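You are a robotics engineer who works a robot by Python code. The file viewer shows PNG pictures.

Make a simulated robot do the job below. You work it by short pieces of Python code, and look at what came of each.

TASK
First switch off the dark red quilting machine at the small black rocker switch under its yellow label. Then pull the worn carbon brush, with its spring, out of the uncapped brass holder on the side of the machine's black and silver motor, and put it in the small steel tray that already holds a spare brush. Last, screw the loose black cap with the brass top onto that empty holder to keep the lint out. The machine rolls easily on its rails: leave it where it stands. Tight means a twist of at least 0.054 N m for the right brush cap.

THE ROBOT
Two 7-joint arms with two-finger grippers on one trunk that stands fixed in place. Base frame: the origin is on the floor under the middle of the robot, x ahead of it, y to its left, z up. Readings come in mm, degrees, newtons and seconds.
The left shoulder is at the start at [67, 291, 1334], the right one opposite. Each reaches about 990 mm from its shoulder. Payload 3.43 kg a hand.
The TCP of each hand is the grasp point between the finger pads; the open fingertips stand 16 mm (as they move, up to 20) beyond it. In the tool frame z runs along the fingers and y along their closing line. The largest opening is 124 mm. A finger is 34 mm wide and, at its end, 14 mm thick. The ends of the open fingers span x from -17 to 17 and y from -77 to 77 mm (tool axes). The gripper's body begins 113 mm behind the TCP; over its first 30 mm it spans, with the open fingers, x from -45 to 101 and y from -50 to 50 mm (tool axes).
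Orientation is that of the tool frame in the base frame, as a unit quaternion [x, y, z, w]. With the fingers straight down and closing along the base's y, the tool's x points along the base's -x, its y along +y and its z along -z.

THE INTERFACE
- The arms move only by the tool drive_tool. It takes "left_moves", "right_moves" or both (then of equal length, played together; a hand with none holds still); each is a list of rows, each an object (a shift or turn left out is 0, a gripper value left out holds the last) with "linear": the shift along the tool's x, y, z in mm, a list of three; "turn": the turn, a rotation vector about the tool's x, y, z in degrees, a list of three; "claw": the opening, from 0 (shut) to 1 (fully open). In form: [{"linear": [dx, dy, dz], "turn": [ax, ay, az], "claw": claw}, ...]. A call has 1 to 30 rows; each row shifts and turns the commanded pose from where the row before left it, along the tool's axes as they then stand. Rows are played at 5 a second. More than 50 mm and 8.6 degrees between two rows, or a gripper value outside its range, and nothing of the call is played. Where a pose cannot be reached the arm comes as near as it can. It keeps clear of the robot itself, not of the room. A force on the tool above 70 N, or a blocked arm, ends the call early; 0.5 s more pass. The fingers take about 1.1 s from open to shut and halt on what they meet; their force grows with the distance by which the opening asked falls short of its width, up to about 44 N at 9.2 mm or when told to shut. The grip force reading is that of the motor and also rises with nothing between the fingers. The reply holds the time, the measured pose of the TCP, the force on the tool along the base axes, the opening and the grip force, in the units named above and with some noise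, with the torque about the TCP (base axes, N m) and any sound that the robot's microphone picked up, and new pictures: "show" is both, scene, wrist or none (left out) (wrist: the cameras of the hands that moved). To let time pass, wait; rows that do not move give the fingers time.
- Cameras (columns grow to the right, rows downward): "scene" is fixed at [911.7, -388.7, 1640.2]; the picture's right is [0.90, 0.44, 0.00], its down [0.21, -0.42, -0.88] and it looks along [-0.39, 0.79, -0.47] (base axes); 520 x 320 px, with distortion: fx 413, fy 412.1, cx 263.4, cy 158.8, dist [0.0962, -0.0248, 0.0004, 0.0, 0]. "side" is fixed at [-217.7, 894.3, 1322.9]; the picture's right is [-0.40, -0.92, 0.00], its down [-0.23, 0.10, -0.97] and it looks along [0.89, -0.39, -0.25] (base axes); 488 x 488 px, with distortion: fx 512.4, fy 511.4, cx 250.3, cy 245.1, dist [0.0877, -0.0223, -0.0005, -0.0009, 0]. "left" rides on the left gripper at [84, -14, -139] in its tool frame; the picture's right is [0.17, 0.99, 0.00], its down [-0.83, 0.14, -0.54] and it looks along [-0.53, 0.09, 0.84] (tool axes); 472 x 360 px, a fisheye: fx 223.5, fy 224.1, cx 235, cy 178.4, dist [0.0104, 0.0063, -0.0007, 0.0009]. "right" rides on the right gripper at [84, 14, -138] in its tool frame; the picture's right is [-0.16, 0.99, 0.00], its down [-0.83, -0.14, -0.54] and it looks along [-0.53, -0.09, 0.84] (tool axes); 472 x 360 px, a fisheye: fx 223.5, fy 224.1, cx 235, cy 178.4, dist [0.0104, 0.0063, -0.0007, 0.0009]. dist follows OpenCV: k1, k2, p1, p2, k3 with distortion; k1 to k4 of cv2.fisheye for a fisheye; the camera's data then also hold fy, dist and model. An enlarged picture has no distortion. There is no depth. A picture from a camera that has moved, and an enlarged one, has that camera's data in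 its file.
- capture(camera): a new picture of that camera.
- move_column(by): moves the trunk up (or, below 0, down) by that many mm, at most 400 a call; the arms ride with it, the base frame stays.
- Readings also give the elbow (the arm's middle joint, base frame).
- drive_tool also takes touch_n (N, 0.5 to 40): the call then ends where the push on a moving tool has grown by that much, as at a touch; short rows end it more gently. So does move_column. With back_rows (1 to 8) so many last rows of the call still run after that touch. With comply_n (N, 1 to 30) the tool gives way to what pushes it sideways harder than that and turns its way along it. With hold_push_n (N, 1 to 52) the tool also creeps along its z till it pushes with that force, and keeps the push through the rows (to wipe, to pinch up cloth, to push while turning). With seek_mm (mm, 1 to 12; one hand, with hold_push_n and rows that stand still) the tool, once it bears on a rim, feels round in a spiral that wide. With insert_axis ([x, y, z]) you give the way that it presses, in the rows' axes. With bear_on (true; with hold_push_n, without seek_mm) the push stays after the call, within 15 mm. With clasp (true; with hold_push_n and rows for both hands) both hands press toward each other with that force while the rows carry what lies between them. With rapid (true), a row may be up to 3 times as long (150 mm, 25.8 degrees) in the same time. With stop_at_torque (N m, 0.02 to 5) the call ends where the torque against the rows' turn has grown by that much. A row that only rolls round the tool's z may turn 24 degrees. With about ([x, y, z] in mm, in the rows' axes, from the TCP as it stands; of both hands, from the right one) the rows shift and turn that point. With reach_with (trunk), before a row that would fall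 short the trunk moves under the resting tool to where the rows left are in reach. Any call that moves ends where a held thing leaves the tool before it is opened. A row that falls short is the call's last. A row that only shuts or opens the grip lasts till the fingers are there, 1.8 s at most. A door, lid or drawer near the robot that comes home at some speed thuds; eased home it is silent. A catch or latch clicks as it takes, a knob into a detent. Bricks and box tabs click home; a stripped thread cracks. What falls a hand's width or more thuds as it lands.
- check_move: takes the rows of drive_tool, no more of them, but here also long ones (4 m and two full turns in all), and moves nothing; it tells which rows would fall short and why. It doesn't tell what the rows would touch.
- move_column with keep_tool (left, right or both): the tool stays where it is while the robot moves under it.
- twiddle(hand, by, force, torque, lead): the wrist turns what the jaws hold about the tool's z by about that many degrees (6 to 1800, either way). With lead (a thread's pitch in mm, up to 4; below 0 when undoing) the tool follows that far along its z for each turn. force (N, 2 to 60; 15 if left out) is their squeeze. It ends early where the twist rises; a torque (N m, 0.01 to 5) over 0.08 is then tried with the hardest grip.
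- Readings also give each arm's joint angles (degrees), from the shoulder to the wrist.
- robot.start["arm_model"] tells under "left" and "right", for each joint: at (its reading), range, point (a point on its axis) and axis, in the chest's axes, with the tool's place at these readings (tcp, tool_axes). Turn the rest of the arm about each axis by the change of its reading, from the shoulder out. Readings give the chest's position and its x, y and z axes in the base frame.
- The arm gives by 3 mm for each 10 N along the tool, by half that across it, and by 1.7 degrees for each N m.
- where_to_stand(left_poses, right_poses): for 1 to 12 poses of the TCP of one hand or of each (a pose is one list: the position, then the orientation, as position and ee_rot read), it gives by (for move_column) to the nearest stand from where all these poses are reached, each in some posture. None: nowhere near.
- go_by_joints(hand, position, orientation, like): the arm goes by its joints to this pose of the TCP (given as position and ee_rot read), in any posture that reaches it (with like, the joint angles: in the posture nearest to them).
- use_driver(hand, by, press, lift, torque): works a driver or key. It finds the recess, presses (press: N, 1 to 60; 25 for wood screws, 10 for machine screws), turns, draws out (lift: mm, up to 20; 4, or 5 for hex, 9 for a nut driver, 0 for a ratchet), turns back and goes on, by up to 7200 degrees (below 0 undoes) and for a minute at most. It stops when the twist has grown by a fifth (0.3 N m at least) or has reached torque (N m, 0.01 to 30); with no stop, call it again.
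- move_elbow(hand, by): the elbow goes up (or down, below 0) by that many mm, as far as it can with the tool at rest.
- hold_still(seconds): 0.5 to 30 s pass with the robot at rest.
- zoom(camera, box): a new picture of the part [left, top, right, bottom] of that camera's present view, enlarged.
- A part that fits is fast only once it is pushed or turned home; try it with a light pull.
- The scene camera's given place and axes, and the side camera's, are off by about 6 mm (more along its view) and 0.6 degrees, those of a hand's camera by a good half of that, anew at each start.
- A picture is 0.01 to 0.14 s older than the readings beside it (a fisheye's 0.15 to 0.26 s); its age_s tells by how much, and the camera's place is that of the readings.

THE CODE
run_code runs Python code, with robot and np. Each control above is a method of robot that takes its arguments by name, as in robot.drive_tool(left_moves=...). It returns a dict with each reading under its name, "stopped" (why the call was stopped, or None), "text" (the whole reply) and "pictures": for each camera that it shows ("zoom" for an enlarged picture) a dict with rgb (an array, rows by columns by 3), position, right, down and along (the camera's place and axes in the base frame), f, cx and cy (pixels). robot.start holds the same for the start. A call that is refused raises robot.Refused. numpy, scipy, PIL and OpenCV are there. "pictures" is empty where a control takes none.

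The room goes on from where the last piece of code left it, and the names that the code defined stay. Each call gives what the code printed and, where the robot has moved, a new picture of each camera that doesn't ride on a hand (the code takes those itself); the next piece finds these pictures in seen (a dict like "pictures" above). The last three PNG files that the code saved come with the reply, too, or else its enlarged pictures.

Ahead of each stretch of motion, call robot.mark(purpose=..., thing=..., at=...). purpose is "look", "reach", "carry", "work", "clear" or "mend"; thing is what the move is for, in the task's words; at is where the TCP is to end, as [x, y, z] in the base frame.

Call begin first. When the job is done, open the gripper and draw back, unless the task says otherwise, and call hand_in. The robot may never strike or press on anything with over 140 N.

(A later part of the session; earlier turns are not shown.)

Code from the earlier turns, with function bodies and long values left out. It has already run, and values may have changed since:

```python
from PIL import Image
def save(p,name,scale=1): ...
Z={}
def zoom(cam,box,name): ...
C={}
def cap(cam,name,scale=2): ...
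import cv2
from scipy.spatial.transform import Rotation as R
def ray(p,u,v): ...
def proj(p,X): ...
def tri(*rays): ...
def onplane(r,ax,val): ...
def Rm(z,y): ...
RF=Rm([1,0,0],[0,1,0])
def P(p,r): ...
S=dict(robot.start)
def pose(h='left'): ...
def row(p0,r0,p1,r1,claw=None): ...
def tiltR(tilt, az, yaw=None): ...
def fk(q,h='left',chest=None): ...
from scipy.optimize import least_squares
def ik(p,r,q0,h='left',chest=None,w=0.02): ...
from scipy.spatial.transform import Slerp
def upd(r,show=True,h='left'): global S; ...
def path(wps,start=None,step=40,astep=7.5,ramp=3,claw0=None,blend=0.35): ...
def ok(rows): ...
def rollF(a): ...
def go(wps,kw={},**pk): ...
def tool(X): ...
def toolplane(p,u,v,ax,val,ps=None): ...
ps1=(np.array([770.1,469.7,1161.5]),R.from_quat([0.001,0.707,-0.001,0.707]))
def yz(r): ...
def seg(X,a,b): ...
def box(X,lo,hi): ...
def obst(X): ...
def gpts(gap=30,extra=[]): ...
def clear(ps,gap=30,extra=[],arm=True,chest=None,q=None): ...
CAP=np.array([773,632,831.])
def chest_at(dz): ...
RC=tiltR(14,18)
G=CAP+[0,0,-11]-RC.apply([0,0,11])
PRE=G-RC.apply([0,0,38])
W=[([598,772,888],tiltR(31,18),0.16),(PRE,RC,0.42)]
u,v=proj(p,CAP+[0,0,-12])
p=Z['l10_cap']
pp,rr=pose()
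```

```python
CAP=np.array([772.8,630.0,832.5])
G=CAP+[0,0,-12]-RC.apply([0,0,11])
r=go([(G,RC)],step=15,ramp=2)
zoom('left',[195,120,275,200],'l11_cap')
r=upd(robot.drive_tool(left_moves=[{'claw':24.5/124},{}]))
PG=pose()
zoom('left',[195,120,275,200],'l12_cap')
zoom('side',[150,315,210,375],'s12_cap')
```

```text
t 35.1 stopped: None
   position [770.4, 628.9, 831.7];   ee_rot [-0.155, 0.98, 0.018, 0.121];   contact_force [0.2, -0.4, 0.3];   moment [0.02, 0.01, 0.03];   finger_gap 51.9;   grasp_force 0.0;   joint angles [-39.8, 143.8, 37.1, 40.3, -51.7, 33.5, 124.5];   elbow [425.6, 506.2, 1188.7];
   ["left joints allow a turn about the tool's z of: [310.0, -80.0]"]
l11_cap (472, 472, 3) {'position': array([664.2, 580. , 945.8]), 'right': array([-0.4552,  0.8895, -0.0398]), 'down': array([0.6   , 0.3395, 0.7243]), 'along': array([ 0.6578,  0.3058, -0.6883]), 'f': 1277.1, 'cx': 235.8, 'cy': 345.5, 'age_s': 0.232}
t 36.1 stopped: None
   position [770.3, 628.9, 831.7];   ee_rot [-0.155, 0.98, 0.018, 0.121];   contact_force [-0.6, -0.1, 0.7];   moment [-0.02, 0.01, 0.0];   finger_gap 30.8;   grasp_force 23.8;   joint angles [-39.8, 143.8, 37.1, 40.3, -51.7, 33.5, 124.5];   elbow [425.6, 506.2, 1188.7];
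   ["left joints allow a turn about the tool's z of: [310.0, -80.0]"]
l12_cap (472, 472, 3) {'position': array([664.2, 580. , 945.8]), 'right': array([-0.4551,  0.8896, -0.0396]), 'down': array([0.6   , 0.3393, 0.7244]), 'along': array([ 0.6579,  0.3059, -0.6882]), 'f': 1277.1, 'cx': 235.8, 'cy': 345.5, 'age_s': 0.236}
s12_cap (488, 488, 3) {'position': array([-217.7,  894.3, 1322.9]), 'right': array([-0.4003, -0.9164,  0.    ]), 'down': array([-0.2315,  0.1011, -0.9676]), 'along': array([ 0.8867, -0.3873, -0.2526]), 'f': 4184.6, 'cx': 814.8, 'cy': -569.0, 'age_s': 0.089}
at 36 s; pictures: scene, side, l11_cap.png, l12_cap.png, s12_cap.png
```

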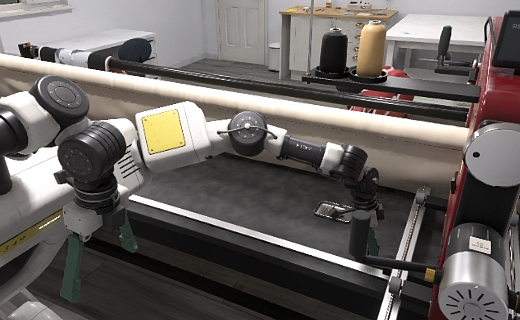

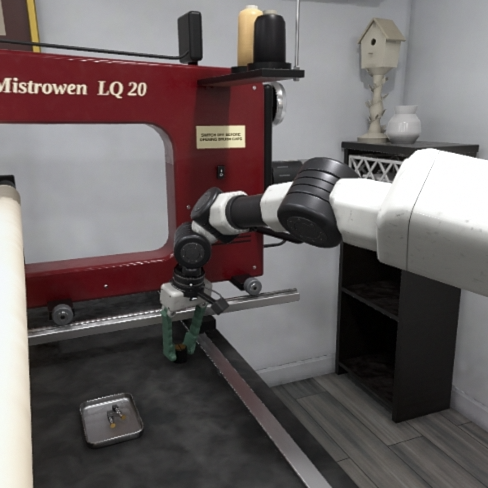

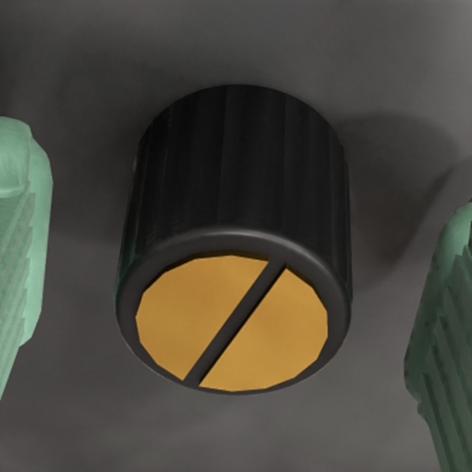

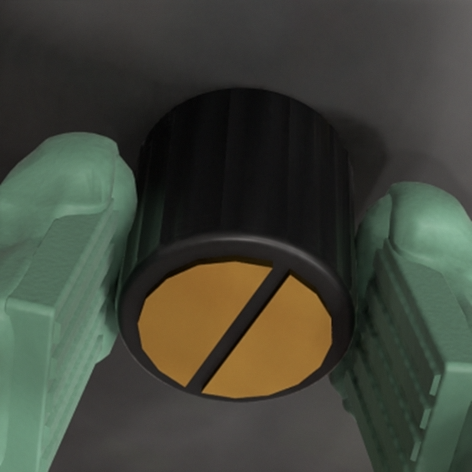

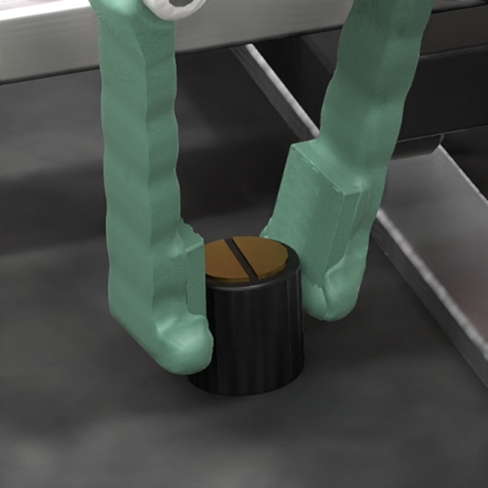

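```python
pg,rg=PG
top=onplane(ray(Z['l12_cap'],235,331),2,832.5);print(top,onplane(ray(Z['l11_cap'],232,323),2,832.5))
print('bottom edge',onplane(ray(Z['l11_cap'],238,84),2,801.5),onplane(ray(Z['l12_cap'],242,88),2,801.5))
A_t=rg.inv().apply([0,0,-1.]); TOP_t=rg.inv().apply(top-pg); M_t=TOP_t+31*A_t
print(A_t,TOP_t,M_t)
HOLD=np.array([917,198.4,1153.6])
def capR(phi):
    y=np.array([0,1.,0]);y=y-A_t*(y@A_t);y/=np.linalg.norm(y)
    Rt=R.from_matrix(np.c_[np.cross(y,A_t),y,A_t])   # cap frame in tool
    return R.from_rotvec([phi,0,0],degrees=True)*RF*Rt.inv()
def capP(phi,gap,H=None):
    H=HOLD if H is None else H
    r=capR(phi);return H-[gap,0,0]-r.apply(M_t),r
def longrows(L,start=None):
    p0,r0=pose() if start is None else start;rows=[]
    for p,r in L: rows.append(row(p0,r0,np.array(p,float),r));p0,r0=np.array(p,float),r
    return rows
for phi in [-40,-60,-75,-90,-110]:
    Rmid=tiltR(50,-15)*R.from_rotvec([0,0,phi*0.1],degrees=True)
    W=[(pg+[-25,-8,60],tiltR(18,18)),([660,480,1060],tiltR(40,0)),([690,250,1130],Rmid),([790,190,1148],tiltR(85,-5)*R.from_rotvec([0,0,phi*0.4],degrees=True)),capP(phi,12)]
    rows,ps=path(W,blend=0.45)
    L=ps[1::2]+[ps[-1]]+[capP(phi,-6)]+[capP(f,-8) for f in np.linspace(phi,10,5)]
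    print(phi,len(rows),ok(longrows(L))[:200]);print('    ',clear(ps+L[-6:],31,[M_t+d for d in ([16,0,0],[-16,0,0],[0,16,0],[0,-16,0])]))
```

```text
[770.2 629.1 832.5] [769.  628.  832.5]
bottom edge [756.3 621.  801.5] [756.7 621.8 801.5]
[0.24288816 0.00223136 0.97005173] [-0.1619738   0.21930378 -0.78464663] [ 7.36755921  0.28847597 29.28695704]
-40 25 left hand would fall short: row 12, 13, 14, 15, 16, 17, 18, 19 (row 12: joint 2 at its end (1 is at the shoulder); short by 14.0 mm and 5.0 degrees; another posture of the arm reaches the last pose; w
     ({'handle': (18, 30), 'shelf': (105, 12), 'body': (91, 26), 'motor': (12, 26), 'rail': (55, 0), 'table': (6, 0), 'arm_handle': (43, 30), 'arm_shelf': (70, 5), 'arm_rail': (116, 0)}, array([-55., 147.,  78.,  90.,  36., -51.,  60.]))
-60 27 left hand would fall short: row 13, 14, 15, 16, 17, 18, 19, 20 (row 13: joint 2 at its end (1 is at the shoulder); short by 18.0 mm and 9.0 degrees; another posture of the arm reaches the last pose; w
     ({'handle': (18, 32), 'shelf': (105, 12), 'body': (91, 29), 'motor': (12, 28), 'rail': (55, 0), 'table': (5, 0), 'arm_handle': (43, 32), 'arm_shelf': (70, 5), 'arm_rail': (116, 0)}, array([-53., 147.,  76.,  90.,  36., -52.,  62.]))
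-75 28 left hand would fall short: row 13, 14, 15, 16, 17, 18, 19, 20, 21 (row 13: joint 2 at its end (1 is at the shoulder); short by 11.0 mm and 7.0 degrees; another posture of the arm reaches the last pos
     ({'handle': (18, 33), 'shelf': (106, 12), 'body': (91, 31), 'motor': (12, 30), 'rail': (55, 0), 'table': (6, 0), 'arm_handle': (43, 33), 'arm_shelf': (70, 5), 'arm_rail': (116, 0)}, array([-52., 147.,  74.,  90.,  36., -53.,  63.]))
-90 29 left hand would fall short: row 13, 14, 15, 16, 17, 18, 19, 20, 21 (row 13: joint 2 at its end (1 is at the shoulder); short by 4.0 mm and 3.0 degrees; another posture of the arm reaches the last pose
     ({'handle': (18, 34), 'shelf': (107, 11), 'body': (91, 32), 'motor': (12, 31), 'rail': (55, 0), 'table': (6, 0), 'arm_handle': (43, 34), 'arm_shelf': (70, 5), 'arm_rail': (116, 0)}, array([-52., 147.,  74.,  90.,  36., -53.,  64.]))
-110 31 left hand would fall short: row 14, 15, 16, 17, 18, 19, 20, 21, 22 (row 14: joint 2, 7 at its end (1 is at the shoulder); short by 12.0 mm and 9.0 degrees; another posture of the arm reaches the last 
     ({'handle': (18, 36), 'shelf': (108, 11), 'body': (92, 34), 'motor': (12, 33), 'rail': (55, 0), 'table': (6, 0), 'arm_handle': (43, 36), 'arm_shelf': (70, 5), 'arm_rail': (116, 0)}, array([-52., 147.,  74.,  90.,  36., -53.,  64.]))
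at 36 s; pictures: scene, side
```

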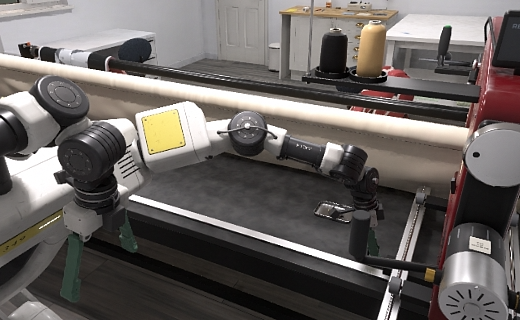

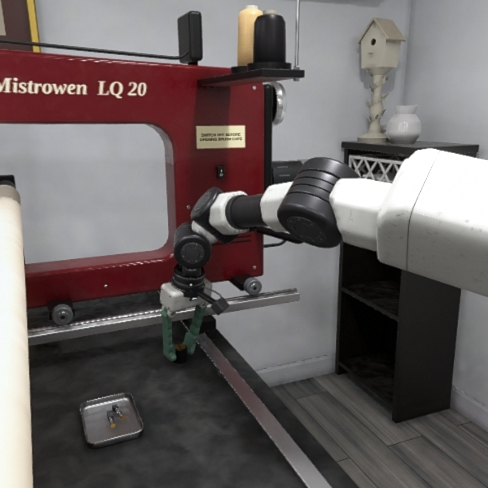

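```python
EX=[M_t+d for d in ([16,0,0],[-16,0,0],[0,16,0],[0,-16,0])]
print('present branch')
for phi in [-70,-60,-50,-40,-30,-20,-10,0,15,150,165,180,195,210,225,240]:
    p,r=capP(phi,-9); q,e=ik(p,r,[-40,146,74,94,-10,-57,np.clip(112-phi,-170,170)],w=0.003)
    print(phi,q.round(0),round(e,1),clear([(p,r)],31,arm=False)[0].get('handle'))
print('other branch')
q=np.array([90,20,-50,90,30,-30,0.])
for phi in [15,0,-30,-60,-90,-120,-150,-180,-200]:
    p,r=capP(phi,-9); q,e=ik(p,r,q,w=0.003)
    print(phi,q.round(0),round(e,1),fk(q)[2][3].round(0),clear([(p,r)],31,q=q)[0])
print({k:S[k] for k in S if k.startswith('right')}); print(fk(S['right_joint angles'],'right')[2].round(0))
```

```text
present branch
-70 [-51. 147.  85.  94.  10. -71. 156.] 31.8 (45, 0)
-60 [-51. 147.  82.  94.  16. -69. 142.] 31.2 (39, 0)
-50 [-51. 147.  81.  94.  23. -67. 127.] 30.0 (34, 0)
-40 [-53. 147.  80.  93.  29. -64. 113.] 27.7 (29, 0)
-30 [-54. 147.  80.  92.  33. -61.  99.] 24.0 (27, 0)
-20 [-56. 147.  81.  91.  36. -58.  87.] 19.1 (26, 0)
-10 [-57. 147.  82.  91.  37. -55.  76.] 13.0 (24, 0)
0 [-58. 147.  82.  90.  37. -52.  65.] 6.0 (22, 0)
15 [-48. 147.  69.  90.  34. -53.  65.] 0.0 (14, 0)
150 [-36. 145.  81.  90. -31. -40. -29.] 0.0 (11, 0)
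165 [-43. 147.  94.  88. -39. -46. -47.] 0.0 (21, 0)
180 [-46. 147.  97.  89. -42. -50. -62.] 11.3 (22, 0)
195 [-47. 147.  98.  90. -42. -54. -77.] 21.4 (26, 0)
210 [-49. 147. 100.  92. -39. -59. -94.] 29.2 (27, 0)
225 [ -52.  147.  101.   93.  -33.  -64. -115.] 33.9 (34, 0)
240 [ -54.  147.  100.   94.  -23.  -68. -138.] 35.3 (46, 0)
other branch
15 [ 89.  20. -42.  91.  23. -36.  12.] 0.0 [412. 403. 931.] {'handle': (14, 0), 'body': (92, 0), 'motor': (24, 0), 'rail': (133, 0), 'arm_handle': (39, 0), 'arm_table': (79, 0)}
0 [ 87.  15. -39.  90.  28. -35.  18.] 0.0 [412. 372. 917.] {'handle': (22, 0), 'body': (94, 0), 'motor': (25, 0), 'rail': (141, 0), 'arm_handle': (48, 0), 'arm_table': (78, 0)}
-30 [ 85.   4. -32.  88.  36. -35.  31.] 0.0 [412. 304. 903.] {'handle': (27, 0), 'body': (91, 0), 'motor': (24, 0), 'arm_handle': (67, 0), 'arm_table': (115, 0)}
-60 [ 86.  -6. -24.  86.  43. -36.  45.] 0.0 [412. 239. 909.] {'handle': (39, 0), 'body': (94, 0), 'motor': (24, 0), 'arm_handle': (81, 0)}
-90 [ 88. -15. -16.  85.  48. -39.  60.] 0.0 [412. 186. 929.] {'handle': (61, 0), 'body': (106, 0), 'motor': (24, 0), 'arm_handle': (87, 0)}
-120 [ 91. -21.  -7.  84.  50. -43.  77.] 0.0 [414. 150. 956.] {'handle': (46, 0), 'body': (94, 0), 'motor': (24, 0), 'arm_handle': (82, 0)}
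-150 [ 94. -23.  -1.  85.  50. -51. 100.] 0.0 [420. 141. 973.] {'handle': (27, 0), 'body': (90, 0), 'motor': (24, 0), 'arm_handle': (71, 0)}
-180 [ 94. -23.   4.  87.  43. -59. 130.] 0.0 [422. 144. 975.] {'handle': (22, 0), 'body': (94, 0), 'motor': (25, 0), 'arm_handle': (55, 0)}
-200 [ 93. -23.   9.  90.  32. -63. 154.] 0.0 [419. 146. 968.] {'handle': (17, 0), 'body': (92, 0), 'motor': (24, 0), 'arm_handle': (42, 0)}
{'right_position': [385.0, 7.8, 1112.3], 'right_ee_rot': [0.001, 0.997, -0.001, -0.078], 'right_contact_force': [0.4, 0.3, 0.0], 'right_moment': [0.01, -0.01, 0.01], 'right_finger_gap': 124.1, 'right_grasp_force': 0.1, 'right_joint angles': [169.6, 3.5, -86.3, 101.1, -83.9, 52.4, -167.5], 'right_elbow': [382.1, -280.5, 1403.2], 'right_mean force': [-0.32, 0.28, 0.15]}
[[ 104. -215. 1136.]
 [ 104. -290. 1136.]
 [ 187. -297. 1215.]
 [ 383. -281. 1402.]
 [ 367.   -5. 1412.]
 [ 421.    9. 1354.]
 [ 413.    9. 1299.]]
at 36 s; pictures: none, as the robot has not moved
```

```python
RH=fk(S['right_joint angles'],'right'); RHp=RH[0]+RH[1].apply(gpts(124)); RJ=RH[2]
RHp=np.vstack([RHp]+[RJ[a]+(RJ[a+1]-RJ[a])*t+np.array(d) for a in range(3,6) for t in (0,.5,1) for d in ([0,60,0],[60,0,0],[0,0,-60])])
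def jsim(q1,q2,n=21,verbose=False):
    pa,pb=fk(q1)[0],fk(q2)[0];best={};dev=0;G=gpts(31,EX);zmin=1e9;Ln=0;pl=pa
    for t in np.linspace(0,1,n):
        q=q1+(q2-q1)*t;p,r,J=fk(q);dev=max(dev,seg(p[None],pa,pb)[0]);zmin=min(zmin,p[2]);Ln+=np.linalg.norm(p-pl);pl=p
        X=p+r.apply(G);A=np.vstack([J[a]+(J[a+1]-J[a])*t_ for a in range(2,6) for t_ in np.linspace(0,1,5)])
        for k,v in obst(X).items(): best[k]=min(best.get(k,1e9),round(v.min()))
        for k,v in obst(A).items(): best['a_'+k]=min(best.get('a_'+k,1e9),round(v.min()-60))
        best['rh']=min(best.get('rh',1e9),round(min(np.linalg.norm(X[:,None]-RHp,axis=2).min(),np.linalg.norm(A[:,None]-RHp,axis=2).min()-60)))
        if verbose: print(q.round(0),p.round(0),r.apply([0,0,1]).round(2),J[3].round(0))
    return round(dev),round(zmin),round(Ln),{k:v for k,v in best.items() if v<160}
qn=np.array(S['left_joint angles'])
def track(ps,q):
    for p,r in ps: q,e=ik(p,r,q)
    return q
res=[]
for P1,R1 in [([720,615,910],tiltR(20,18)),([660,580,980],tiltR(35,10)),([640,540,1040],tiltR(55,0)),([650,500,1080],tiltR(75,-10))]:
    q1=track(path([(P1,R1)])[1],qn);print('P1',P1,q1.round(0))
    for P2,R2 in [([660,400,1120],tiltR(85,-10)),([670,300,1130],tiltR(90,-10)),([690,210,1140],capR(0)),([690,210,1140],capR(-60))]:
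        for j3 in [-70,-45,-20]:
            q2,e=ik(np.array(P2),R2,[60,45,j3,120,20,-40,60],w=0.01)
            print('   ',P2,q2.round(0),round(e,1),jsim(q1,q2))
```

```text
P1 [720, 615, 910] [-20. 130.  40.  71. -58.  15. 130.]
    [660, 400, 1120] [ 87.  87. -45. 134. -13. -36.  97.] 0.0 (140, 910, 474, {'handle': 113, 'rail': 100, 'table': 72, 'a_shelf': 96})
    [660, 400, 1120] [ 75.  86. -32. 134. -15. -36.  96.] 0.0 (118, 910, 438, {'handle': 113, 'rail': 100, 'table': 72, 'a_shelf': 98})
    [660, 400, 1120] [ 63.  83. -18. 134. -18. -36.  96.] 0.0 (98, 910, 409, {'handle': 113, 'rail': 100, 'table': 72, 'a_shelf': 101})
    [670, 300, 1130] [ 93.  69. -51. 138. -10. -55.  86.] 0.0 (144, 910, 623, {'handle': 62, 'rail': 100, 'table': 72, 'roll': 140, 'a_shelf': 103})
    [670, 300, 1130] [ 84.  65. -39. 138. -16. -55.  85.] 0.0 (132, 910, 607, {'handle': 63, 'rail': 100, 'table': 72, 'roll': 148, 'a_shelf': 104})
    [670, 300, 1130] [ 77.  61. -29. 137. -22. -55.  84.] 0.0 (126, 910, 601, {'handle': 63, 'rail': 100, 'table': 72, 'roll': 153, 'a_shelf': 106, 'a_table': 141})
    [690, 210, 1140] [ 73.  22. -48. 131.  62. -48. -15.] 0.0 (120, 902, 722, {'handle': 16, 'rail': 95, 'table': 22, 'roll': 129, 'a_shelf': 106, 'a_table': -13, 'a_roll': 135, 'rh': 71})
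    [690, 210, 1140] [ 68.  17. -41. 131.  55. -47. -16.] 0.0 (121, 883, 741, {'handle': 16, 'rail': 94, 'table': 7, 'roll': 129, 'a_shelf': 106, 'a_table': -35, 'a_roll': 134, 'rh': 70})
    [690, 210, 1140] [ 65.  12. -35. 131.  48. -46. -18.] 0.0 (125, 865, 764, {'handle': 17, 'rail': 94, 'table': -8, 'roll': 128, 'a_shelf': 106, 'a_table': -51, 'a_roll': 133, 'rh': 70})
    [690, 210, 1140] [ 71.  -5. -38. 128.  78. -42.   6.] 0.0 (130, 898, 738, {'handle': 23, 'rail': 100, 'table': 5, 'roll': 115, 'a_shelf': 106, 'a_table': -56, 'a_roll': 117, 'rh': -31})
    [690, 210, 1140] [ 68. -10. -34. 128.  72. -41.   5.] 0.0 (133, 879, 759, {'handle': 20, 'rail': 98, 'table': -10, 'roll': 114, 'a_shelf': 106, 'a_table': -68, 'a_roll': 116, 'rh': -32})
    [690, 210, 1140] [ 66. -14. -30. 128.  66. -40.   4.] 0.0 (137, 861, 782, {'handle': 19, 'rail': 98, 'table': -25, 'roll': 113, 'a_shelf': 106, 'a_table': -62, 'a_roll': 115, 'rh': -33})
P1 [660, 580, 980] [ -1. 111.  42. 102. -61.  -5. 129.]
    [660, 400, 1120] [ 87.  87. -45. 134. -13. -36.  97.] 0.0 (36, 980, 259, {'handle': 113, 'table': 141, 'a_shelf': 112})
    [660, 400, 1120] [ 75.  86. -32. 134. -15. -36.  96.] 0.0 (30, 980, 250, {'handle': 113, 'table': 141, 'a_shelf': 112})
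    [660, 400, 1120] [ 63.  83. -18. 134. -18. -36.  96.] 0.0 (24, 980, 243, {'handle': 113, 'table': 141, 'a_shelf': 112})
    [670, 300, 1130] [ 93.  69. -51. 138. -10. -55.  86.] 0.0 (32, 980, 374, {'handle': 65, 'table': 141, 'a_shelf': 112})
    [670, 300, 1130] [ 84.  65. -39. 138. -16. -55.  85.] 0.0 (30, 980, 371, {'handle': 66, 'table': 141, 'a_shelf': 112})
    [670, 300, 1130] [ 77.  61. -29. 137. -22. -55.  84.] 0.0 (29, 980, 372, {'handle': 66, 'table': 141, 'a_shelf': 112, 'a_table': 141})
    [690, 210, 1140] [ 73.  22. -48. 131.  62. -48. -15.] 0.0 (50, 973, 461, {'handle': 24, 'rail': 126, 'table': 99, 'a_shelf': 112, 'a_table': -12, 'rh': 71})
    [690, 210, 1140] [ 68.  17. -41. 131.  55. -47. -16.] 0.0 (50, 964, 468, {'handle': 24, 'rail': 124, 'table': 87, 'a_shelf': 112, 'a_table': -35, 'rh': 70})
    [690, 210, 1140] [ 65.  12. -35. 131.  48. -46. -18.] 0.0 (55, 954, 479, {'handle': 24, 'rail': 122, 'table': 76, 'a_shelf': 112, 'a_table': -49, 'rh': 70})
    [690, 210, 1140] [ 71.  -5. -38. 128.  78. -42.   6.] 0.0 (50, 976, 466, {'handle': 24, 'rail': 134, 'table': 96, 'a_shelf': 112, 'a_table': -57, 'rh': -31})
    [690, 210, 1140] [ 68. -10. -34. 128.  72. -41.   5.] 0.0 (44, 970, 467, {'handle': 24, 'rail': 131, 'table': 84, 'a_shelf': 112, 'a_table': -61, 'rh': -32})
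    [690, 210, 1140] [ 66. -14. -30. 128.  66. -40.   4.] 0.0 (44, 962, 474, {'handle': 24, 'rail': 128, 'table': 73, 'a_shelf': 112, 'a_table': -62, 'rh': -33})
P1 [640, 540, 1040] [  5.  92.  49. 119. -57. -17. 116.]
    [660, 400, 1120] [ 87.  87. -45. 134. -13. -36.  97.] 0.0 (13, 1040, 165, {'handle': 113})
    [660, 400, 1120] [ 75.  86. -32. 134. -15. -36.  96.] 0.0 (12, 1040, 165, {'handle': 113})
    [660, 400, 1120] [ 63.  83. -18. 134. -18. -36.  96.] 0.0 (11, 1040, 165, {'handle': 113})
    [670, 300, 1130] [ 93.  69. -51. 138. -10. -55.  86.] 0.0 (22, 1040, 265, {'handle': 67})
    [670, 300, 1130] [ 84.  65. -39. 138. -16. -55.  85.] 0.0 (21, 1040, 265, {'handle': 68})
    [670, 300, 1130] [ 77.  61. -29. 137. -22. -55.  84.] 0.0 (19, 1040, 267, {'handle': 68, 'a_table': 141})
    [690, 210, 1140] [ 73.  22. -48. 131.  62. -48. -15.] 0.0 (44, 1040, 371, {'handle': 33, 'table': 149, 'a_table': -15, 'rh': 71})
    [690, 210, 1140] [ 68.  17. -41. 131.  55. -47. -16.] 0.0 (40, 1037, 371, {'handle': 33, 'table': 137, 'a_table': -36, 'rh': 70})
    [690, 210, 1140] [ 65.  12. -35. 131.  48. -46. -18.] 0.0 (41, 1031, 375, {'handle': 34, 'table': 126, 'a_table': -52, 'rh': 70})
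    [690, 210, 1140] [ 71.  -5. -38. 128.  78. -42.   6.] 0.0 (52, 1040, 388, {'handle': 30, 'table': 148, 'a_table': -60, 'rh': -31})
    [690, 210, 1140] [ 68. -10. -34. 128.  72. -41.   5.] 0.0 (42, 1040, 382, {'handle': 30, 'table': 136, 'a_table': -63, 'rh': -32})
    [690, 210, 1140] [ 66. -14. -30. 128.  66. -40.   4.] 0.0 (38, 1038, 381, {'handle': 31, 'table': 125, 'a_table': -64, 'rh': -33})
P1 [650, 500, 1080] [ -2.  81.  51. 124. -30. -17.  96.]
    [660, 400, 1120] [ 87.  87. -45. 134. -13. -36.  97.] 0.0 (13, 1080, 114, {'handle': 112})
    [660, 400, 1120] [ 75.  86. -32. 134. -15. -36.  96.] 0.0 (10, 1080, 111, {'handle': 113})
    [660, 400, 1120] [ 63.  83. -18. 134. -18. -36.  96.] 0.0 (7, 1080, 110, {'handle': 113})
    [670, 300, 1130] [ 93.  69. -51. 138. -10. -55.  86.] 0.0 (16, 1080, 211, {'handle': 68})
    [670, 300, 1130] [ 84.  65. -39. 138. -16. -55.  85.] 0.0 (15, 1079, 211, {'handle': 68, 'a_table': 158})
    [670, 300, 1130] [ 77.  61. -29. 137. -22. -55.  84.] 0.0 (16, 1076, 215, {'handle': 68, 'a_table': 135})
    [690, 210, 1140] [ 73.  22. -48. 131.  62. -48. -15.] 0.0 (28, 1080, 351, {'handle': 36, 'table': 148, 'a_table': -22, 'rh': 71})
    [690, 210, 1140] [ 68.  17. -41. 131.  55. -47. -16.] 0.0 (30, 1076, 363, {'handle': 37, 'table': 137, 'a_table': -42, 'rh': 70})
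    [690, 210, 1140] [ 65.  12. -35. 131.  48. -46. -18.] 0.0 (37, 1062, 382, {'handle': 37, 'table': 126, 'a_table': -57, 'rh': 70})
    [690, 210, 1140] [ 71.  -5. -38. 128.  78. -42.   6.] 0.0 (69, 1074, 452, {'handle': 35, 'table': 141, 'a_table': -67, 'rh': -31})
    [690, 210, 1140] [ 68. -10. -34. 128.  72. -41.   5.] 0.0 (69, 1061, 460, {'handle': 35, 'table': 129, 'a_table': -67, 'rh': -32})
    [690, 210, 1140] [ 66. -14. -30. 128.  66. -40.   4.] 0.0 (71, 1048, 471, {'handle': 36, 'table': 118, 'a_table': -72, 'rh': -33})
at 36 s; pictures: none, as the robot has not moved
```

```python
P1,R1=np.array([660,580,980.]),tiltR(35,10)
W1=[(pg+[-10,-3,45],tiltR(16,18)),(P1,R1)]
rows,ps=path(W1,step=38,blend=0.45);print(len(rows),ok(rows));q1=track(ps,qn);print(q1.round(0))
for P2,az,roll in [([690,225,1140],-25,-60),([690,215,1140],-20,-70),([700,200,1145],-25,-75)]:
    R2=tiltR(88,az)*R.from_rotvec([0,0,roll],degrees=True)
    for j2,j3 in [(65,-45),(55,-35)]:
        q2,e=ik(np.array(P2),R2,[85,j2,j3,132,-16,-40,140],w=0.01)
        print(P2,q2.round(0),round(e,1),fk(q2)[2][3].round(0),jsim(q1,q2))
        rows,ps=path([capP(-100,12)],start=(np.array(P2,float),R2))
        print('      ',clear(ps+[capP(f,-8) for f in np.linspace(-100,10,10)],31,EX,q=q2))
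print('table edge',onplane(ray(C['l0'],450/2,395/2),2,802),onplane(ray(C['l10'],208/2,350/2),2,802))
```

```text
8 every row is in reach
[ -1. 111.  41. 102. -61.  -5. 129.]
[690, 225, 1140] [ 94.  60. -44. 131. -25. -40. 151.] 0.0 [ 295.  615. 1043.] (36, 980, 466, {'handle': 34, 'rail': 156, 'table': 141, 'a_shelf': 112, 'rh': 151})
       ({'handle': (18, 20), 'body': (91, 16), 'motor': (12, 14), 'rail': (134, 20), 'arm_handle': (43, 20), 'arm_shelf': (144, 20), 'arm_table': (140, 4)}, array([ 147.,   26., -135.,   90.,   30.,  -61.,   93.]))
[690, 225, 1140] [ 90.  58. -37. 131. -29. -40. 150.] 0.0 [ 298.  607. 1024.] (36, 980, 468, {'handle': 34, 'rail': 156, 'table': 141, 'a_shelf': 112, 'a_table': 158, 'rh': 151})
       ({'handle': (18, 20), 'body': (91, 16), 'motor': (12, 14), 'rail': (134, 20), 'arm_handle': (43, 20), 'arm_table': (120, 4)}, array([ 143.,   28., -129.,   90.,   33.,  -59.,   86.]))
[690, 215, 1140] [ 96.  56. -45. 133. -29. -50. 163.] 0.0 [ 318.  597. 1036.] (43, 980, 497, {'handle': 31, 'rail': 150, 'table': 141, 'a_shelf': 112, 'rh': 131})
       ({'handle': (18, 18), 'body': (91, 14), 'motor': (12, 12), 'rail': (134, 18), 'arm_handle': (43, 18), 'arm_shelf': (122, 18)}, array([ 155.,   20., -146.,   91.,   23.,  -64.,  111.]))
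[690, 215, 1140] [ 92.  53. -39. 132. -32. -50. 162.] 0.0 [ 321.  588. 1016.] (43, 978, 500, {'handle': 32, 'rail': 150, 'table': 140, 'a_shelf': 112, 'a_table': 146, 'rh': 131})
       ({'handle': (18, 18), 'body': (91, 14), 'motor': (12, 12), 'rail': (134, 18), 'arm_handle': (43, 18), 'arm_shelf': (128, 18), 'arm_table': (132, 2)}, array([ 152.,   22., -142.,   91.,   26.,  -63.,  105.]))
[700, 200, 1145] [ 96.  55. -44. 129. -28. -43. 166.] 0.0 [ 324.  593. 1035.] (42, 980, 514, {'handle': 24, 'rail': 144, 'table': 141, 'a_shelf': 112, 'rh': 139})
       ({'handle': (18, 18), 'body': (91, 14), 'motor': (12, 12), 'rail': (134, 18), 'arm_handle': (43, 18), 'arm_shelf': (121, 18)}, array([ 155.,   19., -147.,   91.,   22.,  -64.,  113.]))
[700, 200, 1145] [ 92.  52. -38. 129. -32. -43. 165.] 0.0 [ 327.  583. 1014.] (43, 976, 518, {'handle': 24, 'rail': 144, 'table': 138, 'a_shelf': 112, 'a_table': 143, 'rh': 139})
       ({'handle': (18, 18), 'body': (91, 14), 'motor': (12, 12), 'rail': (134, 18), 'arm_handle': (43, 18), 'arm_shelf': (123, 18), 'arm_table': (133, 2)}, array([ 154.,   21., -145.,   91.,   24.,  -64.,  109.]))
table edge [797.3 514.6 802. ] [911.6 505.1 802. ]
at 36 s; pictures: scene, side
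```

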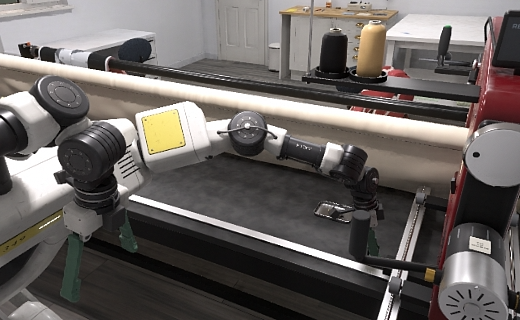

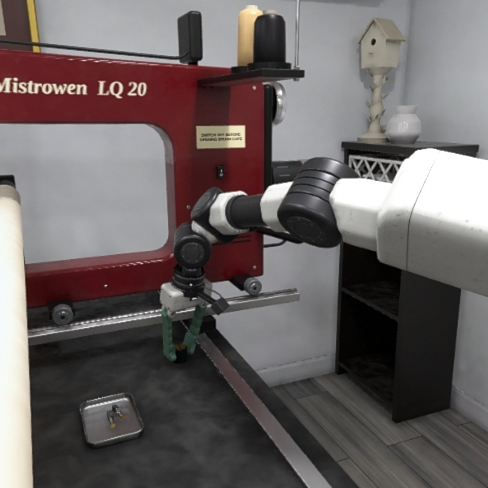

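```python
P1,R1=np.array([625,570,990.]),tiltR(38,8)
W1=[(pg+[-10,-3,45],tiltR(16,18)),(P1,R1)]
robot.mark(purpose='carry',thing='loose black cap with the brass top, to the empty brass holder',at=capP(-100,0)[0].round(0).tolist())
r=go(W1,step=38,blend=0.45)
q1=np.array(S['left_joint angles'])
P2=np.array([670,240,1135.]);R2=tiltR(86,-22)*R.from_rotvec([0,0,-55],degrees=True)
q2,e=ik(P2,R2,[82,52,-30,132,-25,-40,140],w=0.01)
print(q2.round(0),e,fk(q2)[2][3].round(0),jsim(q1,q2))
zoom('left',[195,120,275,200],'l13_cap')
```

```text
t 38.4 stopped: None
   position [624.1, 569.7, 989.2];   ee_rot [-0.067, 0.943, 0.023, 0.325];   contact_force [0.1, -0.7, 0.3];   moment [-0.02, 0.0, -0.01];   finger_gap 30.8;   grasp_force 23.6;   joint angles [3.1, 102.1, 45.3, 111.5, -66.9, -10.0, 127.5];   elbow [179.3, 662.0, 1211.1];
   ["left joints allow a turn about the tool's z of: [300.0, -40.0]"]
[ 88.  59. -32. 135. -38. -43. 152.] 0.002044259727187542 [ 290.  610. 1023.] (34, 990, 393, {'handle': 58, 'table': 150, 'a_shelf': 146, 'a_table': 157, 'rh': 146})
l13_cap (472, 472, 3) {'position': array([ 475.3,  532.6, 1047.4]), 'right': array([-0.27  ,  0.9576, -0.1009]), 'down': array([0.2987, 0.1829, 0.9367]), 'along': array([ 0.9154,  0.2227, -0.3354]), 'f': 1277.1, 'cx': 235.8, 'cy': 345.5, 'age_s': 0.226}
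at 38 s; pictures: scene, side, l13_cap.png
```

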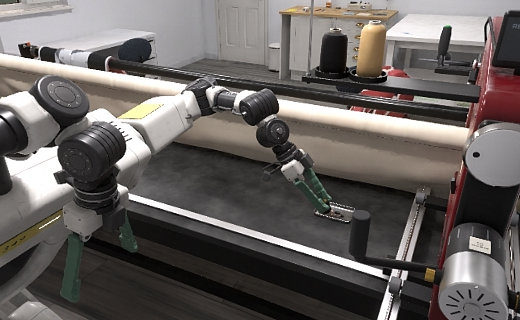

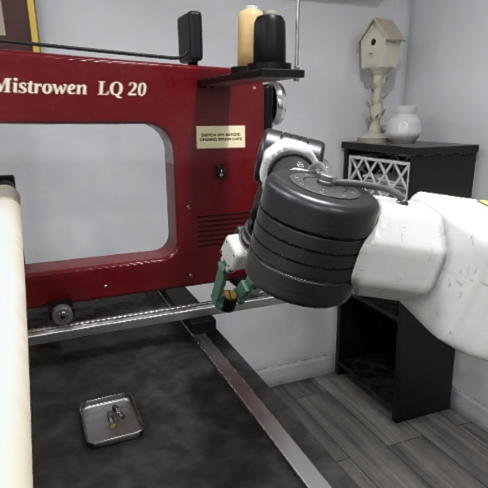

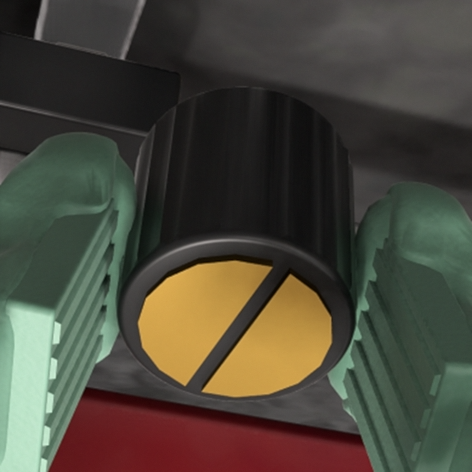

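```python
try:
    r=upd(robot.go_by_joints(hand='left',position=P2.tolist(),orientation=R2.as_quat().tolist(),like=q2.tolist()))
except robot.Refused as e: print('refused',e)
zoom('left',[195,120,275,200],'l14_cap')
for phi in [-80,-100,-120,-140]:
    rows,ps=path([capP(phi,14)])
    L=ps+[capP(phi,-8)]+[capP(f,-11) for f in np.linspace(phi,10,8)]
    print(phi,len(rows),ok(longrows(L))[:200]);print('    ',clear(L,31,EX))
```

```text
t 41.6 stopped: None
   position [669.9, 239.2, 1133.8];   ee_rot [-0.207, 0.701, -0.426, 0.532];   contact_force [-0.6, -0.2, -0.2];   moment [-0.01, -0.01, 0.0];   finger_gap 30.8;   grasp_force 23.2;   joint angles [-0.6, 124.9, 26.0, 135.4, 17.2, -42.7, 160.2];   elbow [265.7, 597.3, 1305.4];
l14_cap (472, 472, 3) {'position': array([ 509.4,  220.4, 1108.6]), 'right': array([ 0.1023,  0.4201, -0.9017]), 'down': array([-0.188 ,  0.8983,  0.3972]), 'along': array([0.9769, 0.1289, 0.1709]), 'f': 1277.1, 'cx': 235.8, 'cy': 345.5, 'age_s': 0.233}
-80 9 left hand would fall short: row 8, 9, 10, 11, 12, 13, 14, 15, 16, 17, 18 (row 8: joint 2 at its end (1 is at the shoulder); short by 13.0 mm and 3.0 degrees; another posture of the arm reaches the las
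     ({'handle': (18, 17), 'body': (90, 13), 'motor': (9, 12), 'rail': (133, 17), 'arm_handle': (41, 17)}, array([-55., 147.,  78.,  90.,  36., -51.,  61.]))
-100 11 left hand would fall short: row 9, 10, 11, 12, 13, 14, 15, 16, 17, 18, 19, 20 (row 9: joint 2, 7 at its end (1 is at the shoulder); short by 4.0 mm and 1.0 degrees; another posture of the arm reaches 
     ({'handle': (18, 19), 'body': (90, 16), 'motor': (9, 14), 'rail': (133, 19), 'arm_handle': (41, 19)}, array([-54., 147.,  77.,  90.,  36., -52.,  62.]))
-120 13 left hand would fall short: row 10, 11, 12, 13, 14, 15, 16, 17, 18, 19, 20, 21, 22 (row 10: joint 1, 7 at its end (1 is at the shoulder); short by 21.0 mm and 7.0 degrees; another posture of the arm r
     ({'handle': (18, 21), 'body': (90, 19), 'motor': (9, 17), 'rail': (133, 21), 'arm_handle': (41, 21)}, array([-53., 147.,  75.,  90.,  36., -52.,  63.]))
-140 15 left hand would fall short: row 6, 7, 8, 9, 10, 11, 12, 13, 14, 15, 16, 17, 18, 19, 20, 21, 22, 23, 24 (row 6: joint 1, 7 at its end (1 is at the shoulder); short by 7.0 mm and 3.0 degrees; another po
     ({'handle': (18, 23), 'body': (90, 16), 'motor': (9, 20), 'rail': (133, 23), 'arm_handle': (41, 23)}, array([-52., 147.,  74.,  90.,  36., -52.,  64.]))
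at 42 s; pictures: scene, side, l14_cap.png
```

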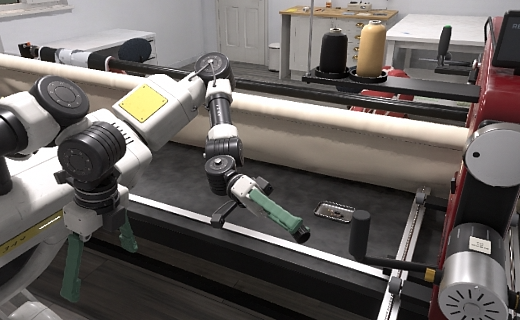

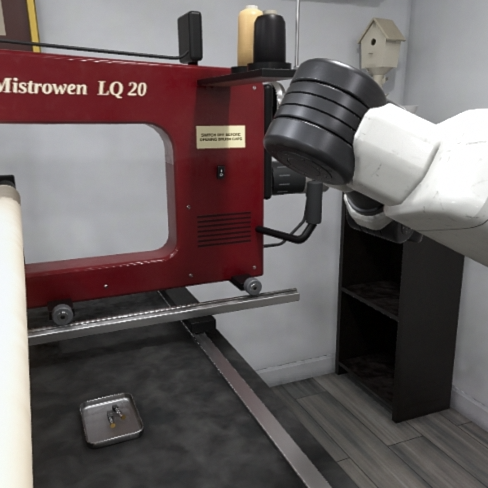

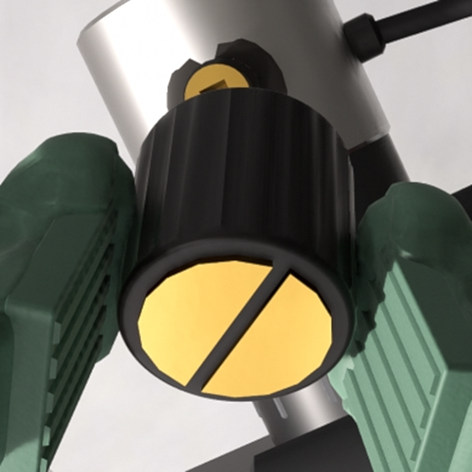

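```python
print(r['text'])
q1=np.array(S['left_joint angles']);p0,r0=pose()
for x in [893,897,900,903,906]:
    q,e=ik(np.array([x,198.4,1153.6]),RF,[-40,146,74,94,-10,-57,112],w=0.002);print('aligned reach',x,q.round(0),round(e,1))
for P2,R2 in [(p0,r0),(np.array([690,225,1140.]),tiltR(88,-20)*R.from_rotvec([0,0,-60],degrees=True))]:
  for s in [(60,35,-20,-80),(75,48,-25,-60),(88,59,-32,-38),(120,62,-80,-20),(150,60,-120,0),(168,57,-145,10)]:
    q2,e=ik(P2,R2,[s[0],s[1],s[2],135,s[3],-43,152],w=0.01)
    print(q2.round(0),round(e,1),fk(q2)[2][3].round(0),jsim(q1,q2))
```

```text
time_s: 41.6
left_position: [669.9, 239.2, 1133.8]
left_ee_rot: [-0.207, 0.701, -0.426, 0.532]
left_contact_force: [-0.6, -0.2, -0.2]
left_moment: [-0.01, -0.01, 0.0]
left_finger_gap: 30.8
left_grasp_force: 23.2
left_joint angles: [-0.6, 124.9, 26.0, 135.4, 17.2, -42.7, 160.2]
left_elbow: [265.7, 597.3, 1305.4]
right_position: [385.0, 7.7, 1112.3]
right_ee_rot: [0.001, 0.997, -0.001, -0.078]
right_contact_force: [-0.8, 0.6, 0.2]
right_moment: [-0.02, 0.01, -0.03]
right_finger_gap: 124.1
right_grasp_force: 0.0
right_joint angles: [169.7, 3.5, -86.3, 101.0, -83.9, 52.5, -167.6]
right_elbow: [383.7, -282.7, 1398.4]
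trunk travel left (down, up): [-286.0, 305.0]
chest position: [89.1, -0.9, 1147.5]
chest axes: [[0.8059, 0.0, -0.5921], [0.0, 1.0, 0.0001], [0.5921, -0.0001, 0.8059]]
aligned reach 893 [-39. 146.  74.  94. -10. -58. 112.] 0.0
aligned reach 897 [-40. 147.  75.  93. -10. -57. 111.] 0.0
aligned reach 900 [-40. 147.  75.  93. -10. -57. 111.] 0.0
aligned reach 903 [-41. 147.  76.  92.  -9. -57. 110.] 0.0
aligned reach 906 [-42. 147.  77.  91.  -9. -56. 108.] 0.0
[ 76.  35.  -2. 135. -68. -45. 149.] 0.0 [333. 511. 915.] (218, 1099, 469, {'handle': 66, 'shelf': 150, 'a_table': 53, 'rh': 145})
[ 79.  48. -15. 135. -52. -44. 151.] 0.0 [308. 570. 964.] (205, 1107, 437, {'handle': 66, 'shelf': 151, 'a_table': 102, 'rh': 145})
[ 88.  59. -32. 135. -38. -43. 152.] 0.0 [ 289.  611. 1024.] (202, 1114, 425, {'handle': 65, 'shelf': 150, 'rh': 145})
[121.  69. -77. 135. -17. -42. 155.] 0.0 [ 270.  639. 1128.] (225, 1121, 471, {'handle': 65, 'shelf': 146, 'rh': 145})
[ 155.   68. -118.  135.   -2.  -42.  157.] 0.0 [ 264.  635. 1204.] (247, 1117, 521, {'handle': 66, 'shelf': 145, 'rh': 145})
[ 170.   62. -139.  135.    7.  -42.  158.] 0.0 [ 264.  622. 1254.] (251, 1112, 536, {'handle': 66, 'shelf': 146, 'rh': 145})
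[ 76.  30.  -4. 132. -62. -51. 145.] 0.0 [346. 479. 900.] (238, 1091, 533, {'handle': 46, 'shelf': 149, 'a_table': 36, 'rh': 140})
[ 80.  42. -17. 132. -48. -50. 148.] 0.0 [328. 542. 946.] (225, 1101, 499, {'handle': 46, 'shelf': 150, 'a_table': 84, 'rh': 140})
[ 88.  53. -33. 133. -35. -49. 151.] 0.0 [ 314.  587. 1005.] (220, 1109, 483, {'handle': 46, 'shelf': 149, 'a_table': 141, 'rh': 140})
[120.  64. -77. 133. -13. -48. 156.] 0.0 [ 299.  624. 1121.] (238, 1118, 516, {'handle': 46, 'shelf': 145, 'rh': 140})
[ 152.   63. -117.  133.    2.  -47.  160.] 0.0 [ 294.  619. 1210.] (256, 1113, 558, {'handle': 47, 'shelf': 146, 'rh': 140})
[ 168.   56. -140.  133.   13.  -48.  163.] 0.0 [ 295.  597. 1274.] (258, 1104, 578, {'handle': 50, 'shelf': 147, 'rh': 137})
at 42 s; pictures: none, as the robot has not moved
```

```python
p0,r0=pose();u,v=proj(C['c0'],p0+r0.apply(M_t*0.7))
p=zoom('scene',[int(u-26),int(v-16),int(u+26),int(v+16)],'c14_cap')
def circ(c,ax,rad,n=48):
    ax=np.array(ax,float);ax/=np.linalg.norm(ax);a=np.cross(ax,[0.1,0.2,1]);a/=np.linalg.norm(a);b=np.cross(ax,a)
    t=np.linspace(0,2*np.pi,n)[:,None];return c+rad*(np.cos(t)*a+np.sin(t)*b)
def overlay(p,curves,name,s=2,gain=1.0):
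    im=(255*(p['rgb']/255.)**(1/gain)).astype(np.uint8)
    im=cv2.resize(im,None,fx=s,fy=s,interpolation=cv2.INTER_CUBIC)
    for cv,col in curves:
        for X in cv:
            u,v=(proj(p,X)+.5)*s;cv2.circle(im,(int(u),int(v)),1,col,-1)
    Image.fromarray(im).save(name+'.png')
m=p0+r0.apply(M_t);a=r0.apply(A_t)
overlay(p,[(circ(m,a,15.5),(0,255,0)),(circ(m,a,10.5),(255,0,0)),(circ(m-30*a,a,15.5),(0,255,255))],'ov',gain=1.8)
```

```text
c14_cap (321, 520, 3) {'position': array([ 911.7, -388.7, 1640.2]), 'right': array([0.8958, 0.4445, 0.    ]), 'down': array([ 0.2071, -0.4173, -0.8849]), 'along': array([-0.3933,  0.7927, -0.4658]), 'f': 4142.9, 'cx': -105.7, 'cy': -592.2, 'age_s': 0.11}
at 42 s; pictures: c14_cap.png, ov.png
```

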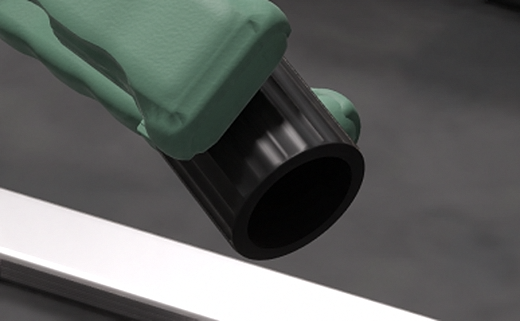

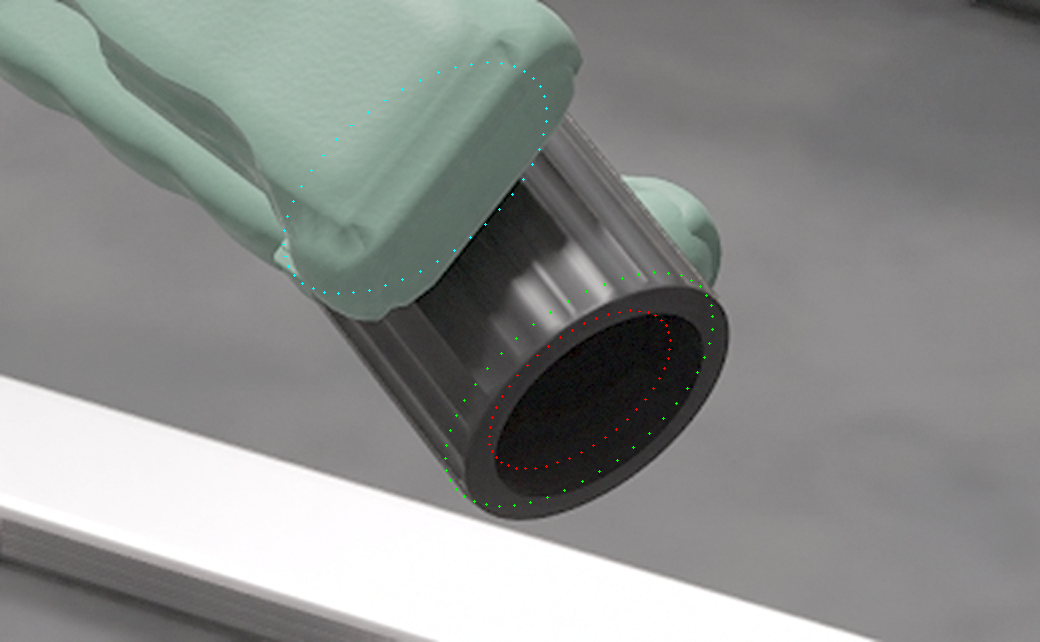

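```python
M_t=TOP_t+32.5*A_t
EX=[M_t+d for d in ([16,0,0],[-16,0,0],[0,16,0],[0,-16,0])]
def alP(phi,gap,m=None):
    r=rollF(phi);return HOLD-[gap,0,0]-r.apply(M_t if m is None else m),r
Mal=np.array([2.5,0,31.5])
for phi in [-55,-65,-75,-90,-100]:
    rows,ps=path([(alP(phi,70)[0],Slerp([0,1],R.concatenate([r0,rollF(phi)]))(0.85)),alP(phi,12)],step=35)
    L=ps+[alP(phi,-6),alP(phi,-10,Mal)]+[alP(f,-13,Mal) for f in np.linspace(phi,25,8)]
    print(phi,len(rows),ok(longrows(L))[:200]);print('    ',clear(L,31,EX),track(ps,q1).round(0))
for f in [20,30,40,50,60,90]: print(f,clear([alP(f,-13,Mal)],40,EX,arm=False)[0])
```

```text
-55 9 every row is in reach
     ({'handle': (6, 9), 'body': (89, 13), 'motor': (11, 18), 'arm_handle': (48, 11), 'arm_shelf': (136, 9)}, array([-39., 147.,  75.,  93., -11., -57.,  87.])) [-36. 145.  72.  98. -14. -59. 172.]
-65 9 every row is in reach
     ({'handle': (8, 13), 'body': (89, 13), 'motor': (11, 18), 'arm_handle': (48, 11), 'arm_shelf': (142, 13)}, array([-39., 147.,  75.,  93., -11., -57.,  87.])) [-43. 143.  80.  99. -10. -60. 172.]
-75 9 every row is in reach
     ({'handle': (8, 13), 'body': (89, 14), 'motor': (11, 18), 'arm_handle': (48, 11), 'arm_shelf': (143, 14)}, array([-39., 147.,  75.,  93., -11., -57.,  87.])) [-50. 142.  89.  99.  -7. -61. 172.]
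-90 9 every row is in reach
     ({'handle': (8, 14), 'body': (89, 14), 'motor': (11, 18), 'arm_handle': (48, 9), 'arm_shelf': (143, 16)}, array([-39., 147.,  75.,  93., -11., -57.,  87.])) [-60. 143. 102.  99.  -1. -61. 172.]
-100 10 every row is in reach
     ({'handle': (8, 15), 'body': (89, 16), 'motor': (11, 19), 'arm_handle': (48, 12), 'arm_shelf': (144, 18)}, array([-39., 147.,  75.,  93., -11., -57.,  87.])) [-66. 144. 108.  99.   4. -61. 172.]
20 {'handle': (20, 0), 'body': (87, 0), 'motor': (11, 0)}
30 {'handle': (20, 0), 'body': (88, 0), 'motor': (11, 0)}
40 {'handle': (9, 0), 'body': (89, 0), 'motor': (11, 0)}
50 {'handle': (-1, 0), 'body': (91, 0), 'motor': (11, 0)}
60 {'handle': (-8, 0), 'body': (95, 0), 'motor': (11, 0)}
90 {'handle': (-10, 0), 'body': (101, 0), 'motor': (11, 0)}
at 42 s; pictures: scene, side
```

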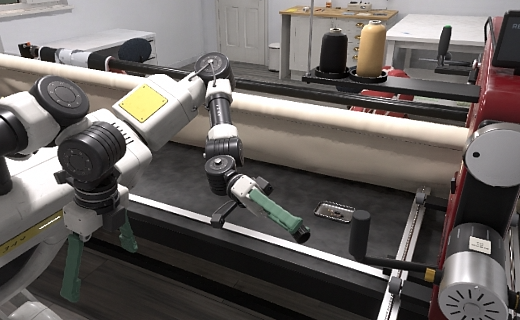

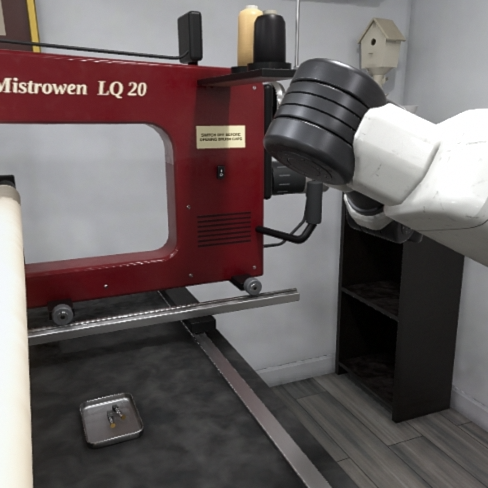

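```python
def xy(r):
    o,d=r;d=d[:2]/np.linalg.norm(d[:2]);return o[:2],d
obs=[(C['l2'],577,225,1),(C['l2'],640,245,-1),(C['l3'],812,400,1),(C['l3'],895,455,-1),(C['l6'],785,370,1),(C['l6'],865,425,-1),(C['l1'],63,200,1),(C['l1'],139,190,-1)]
def f(x):
    out=[]
    for p,u,v,s in obs:
        o,d=xy(ray(p,u/2,v/2));out.append(d[0]*(x[1]-o[1])-d[1]*(x[0]-o[0])-s*x[2])
    return out
s=least_squares(f,[788,295,19]);print(s.x,np.round(s.fun,1))
ps2=(np.array([903.5,469.2,1161.8]),R.from_quat([-0.002,0.707,0.002,0.707]))
print('dark box top',[toolplane(Z['c1_f'],u,v,0,-45,ps1) for u,v in [(50,24),(127,40),(150,6)]])
print('white side',[toolplane(Z['c1_f'],u,v,1,-50,ps1) for u,v in [(92,130),(80,215),(0,108)]])
print('dark box side view',toolplane(Z['s2_sw'],402,142,0,-45,ps2),'white',toolplane(Z['s2_sw'],232,300,2,-113,ps2),toolplane(Z['s2_sw'],255,277,2,-113,ps2))
p=zoom('scene',[195,150,315,250],'c14_hand')
overlay(p,[(p0+r0.apply(gpts(31)),(255,0,0))],'ov',gain=1.5)
```

```text
[788.17952179 299.81433058  16.52897705] [-0.7 -2.6  0.9  3.5 -1.5  0.6  2.8 -0.1]
dark box top [array([ -45. ,  -24.3, -140.6]), array([ -45. ,  -24.1, -108. ]), array([ -45. ,    9.7, -109.7])]
white side [array([ -15.9,  -50. , -111.6]), array([  24.1,  -50. , -114. ]), array([ -16.4,  -50. , -150.7])]
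dark box side view [-45.    2.7 -86.4] white [ -22.3   45.6 -113. ] [ -26.1   41.3 -113. ]
c14_hand (321, 520, 3) {'position': array([ 911.7, -388.7, 1640.2]), 'right': array([0.8958, 0.4445, 0.    ]), 'down': array([ 0.2071, -0.4173, -0.8849]), 'along': array([-0.3933,  0.7927, -0.4658]), 'f': 1328.1, 'cx': 286.8, 'cy': 28.3, 'age_s': 0.11}
at 42 s; pictures: c14_hand.png, ov.png
```

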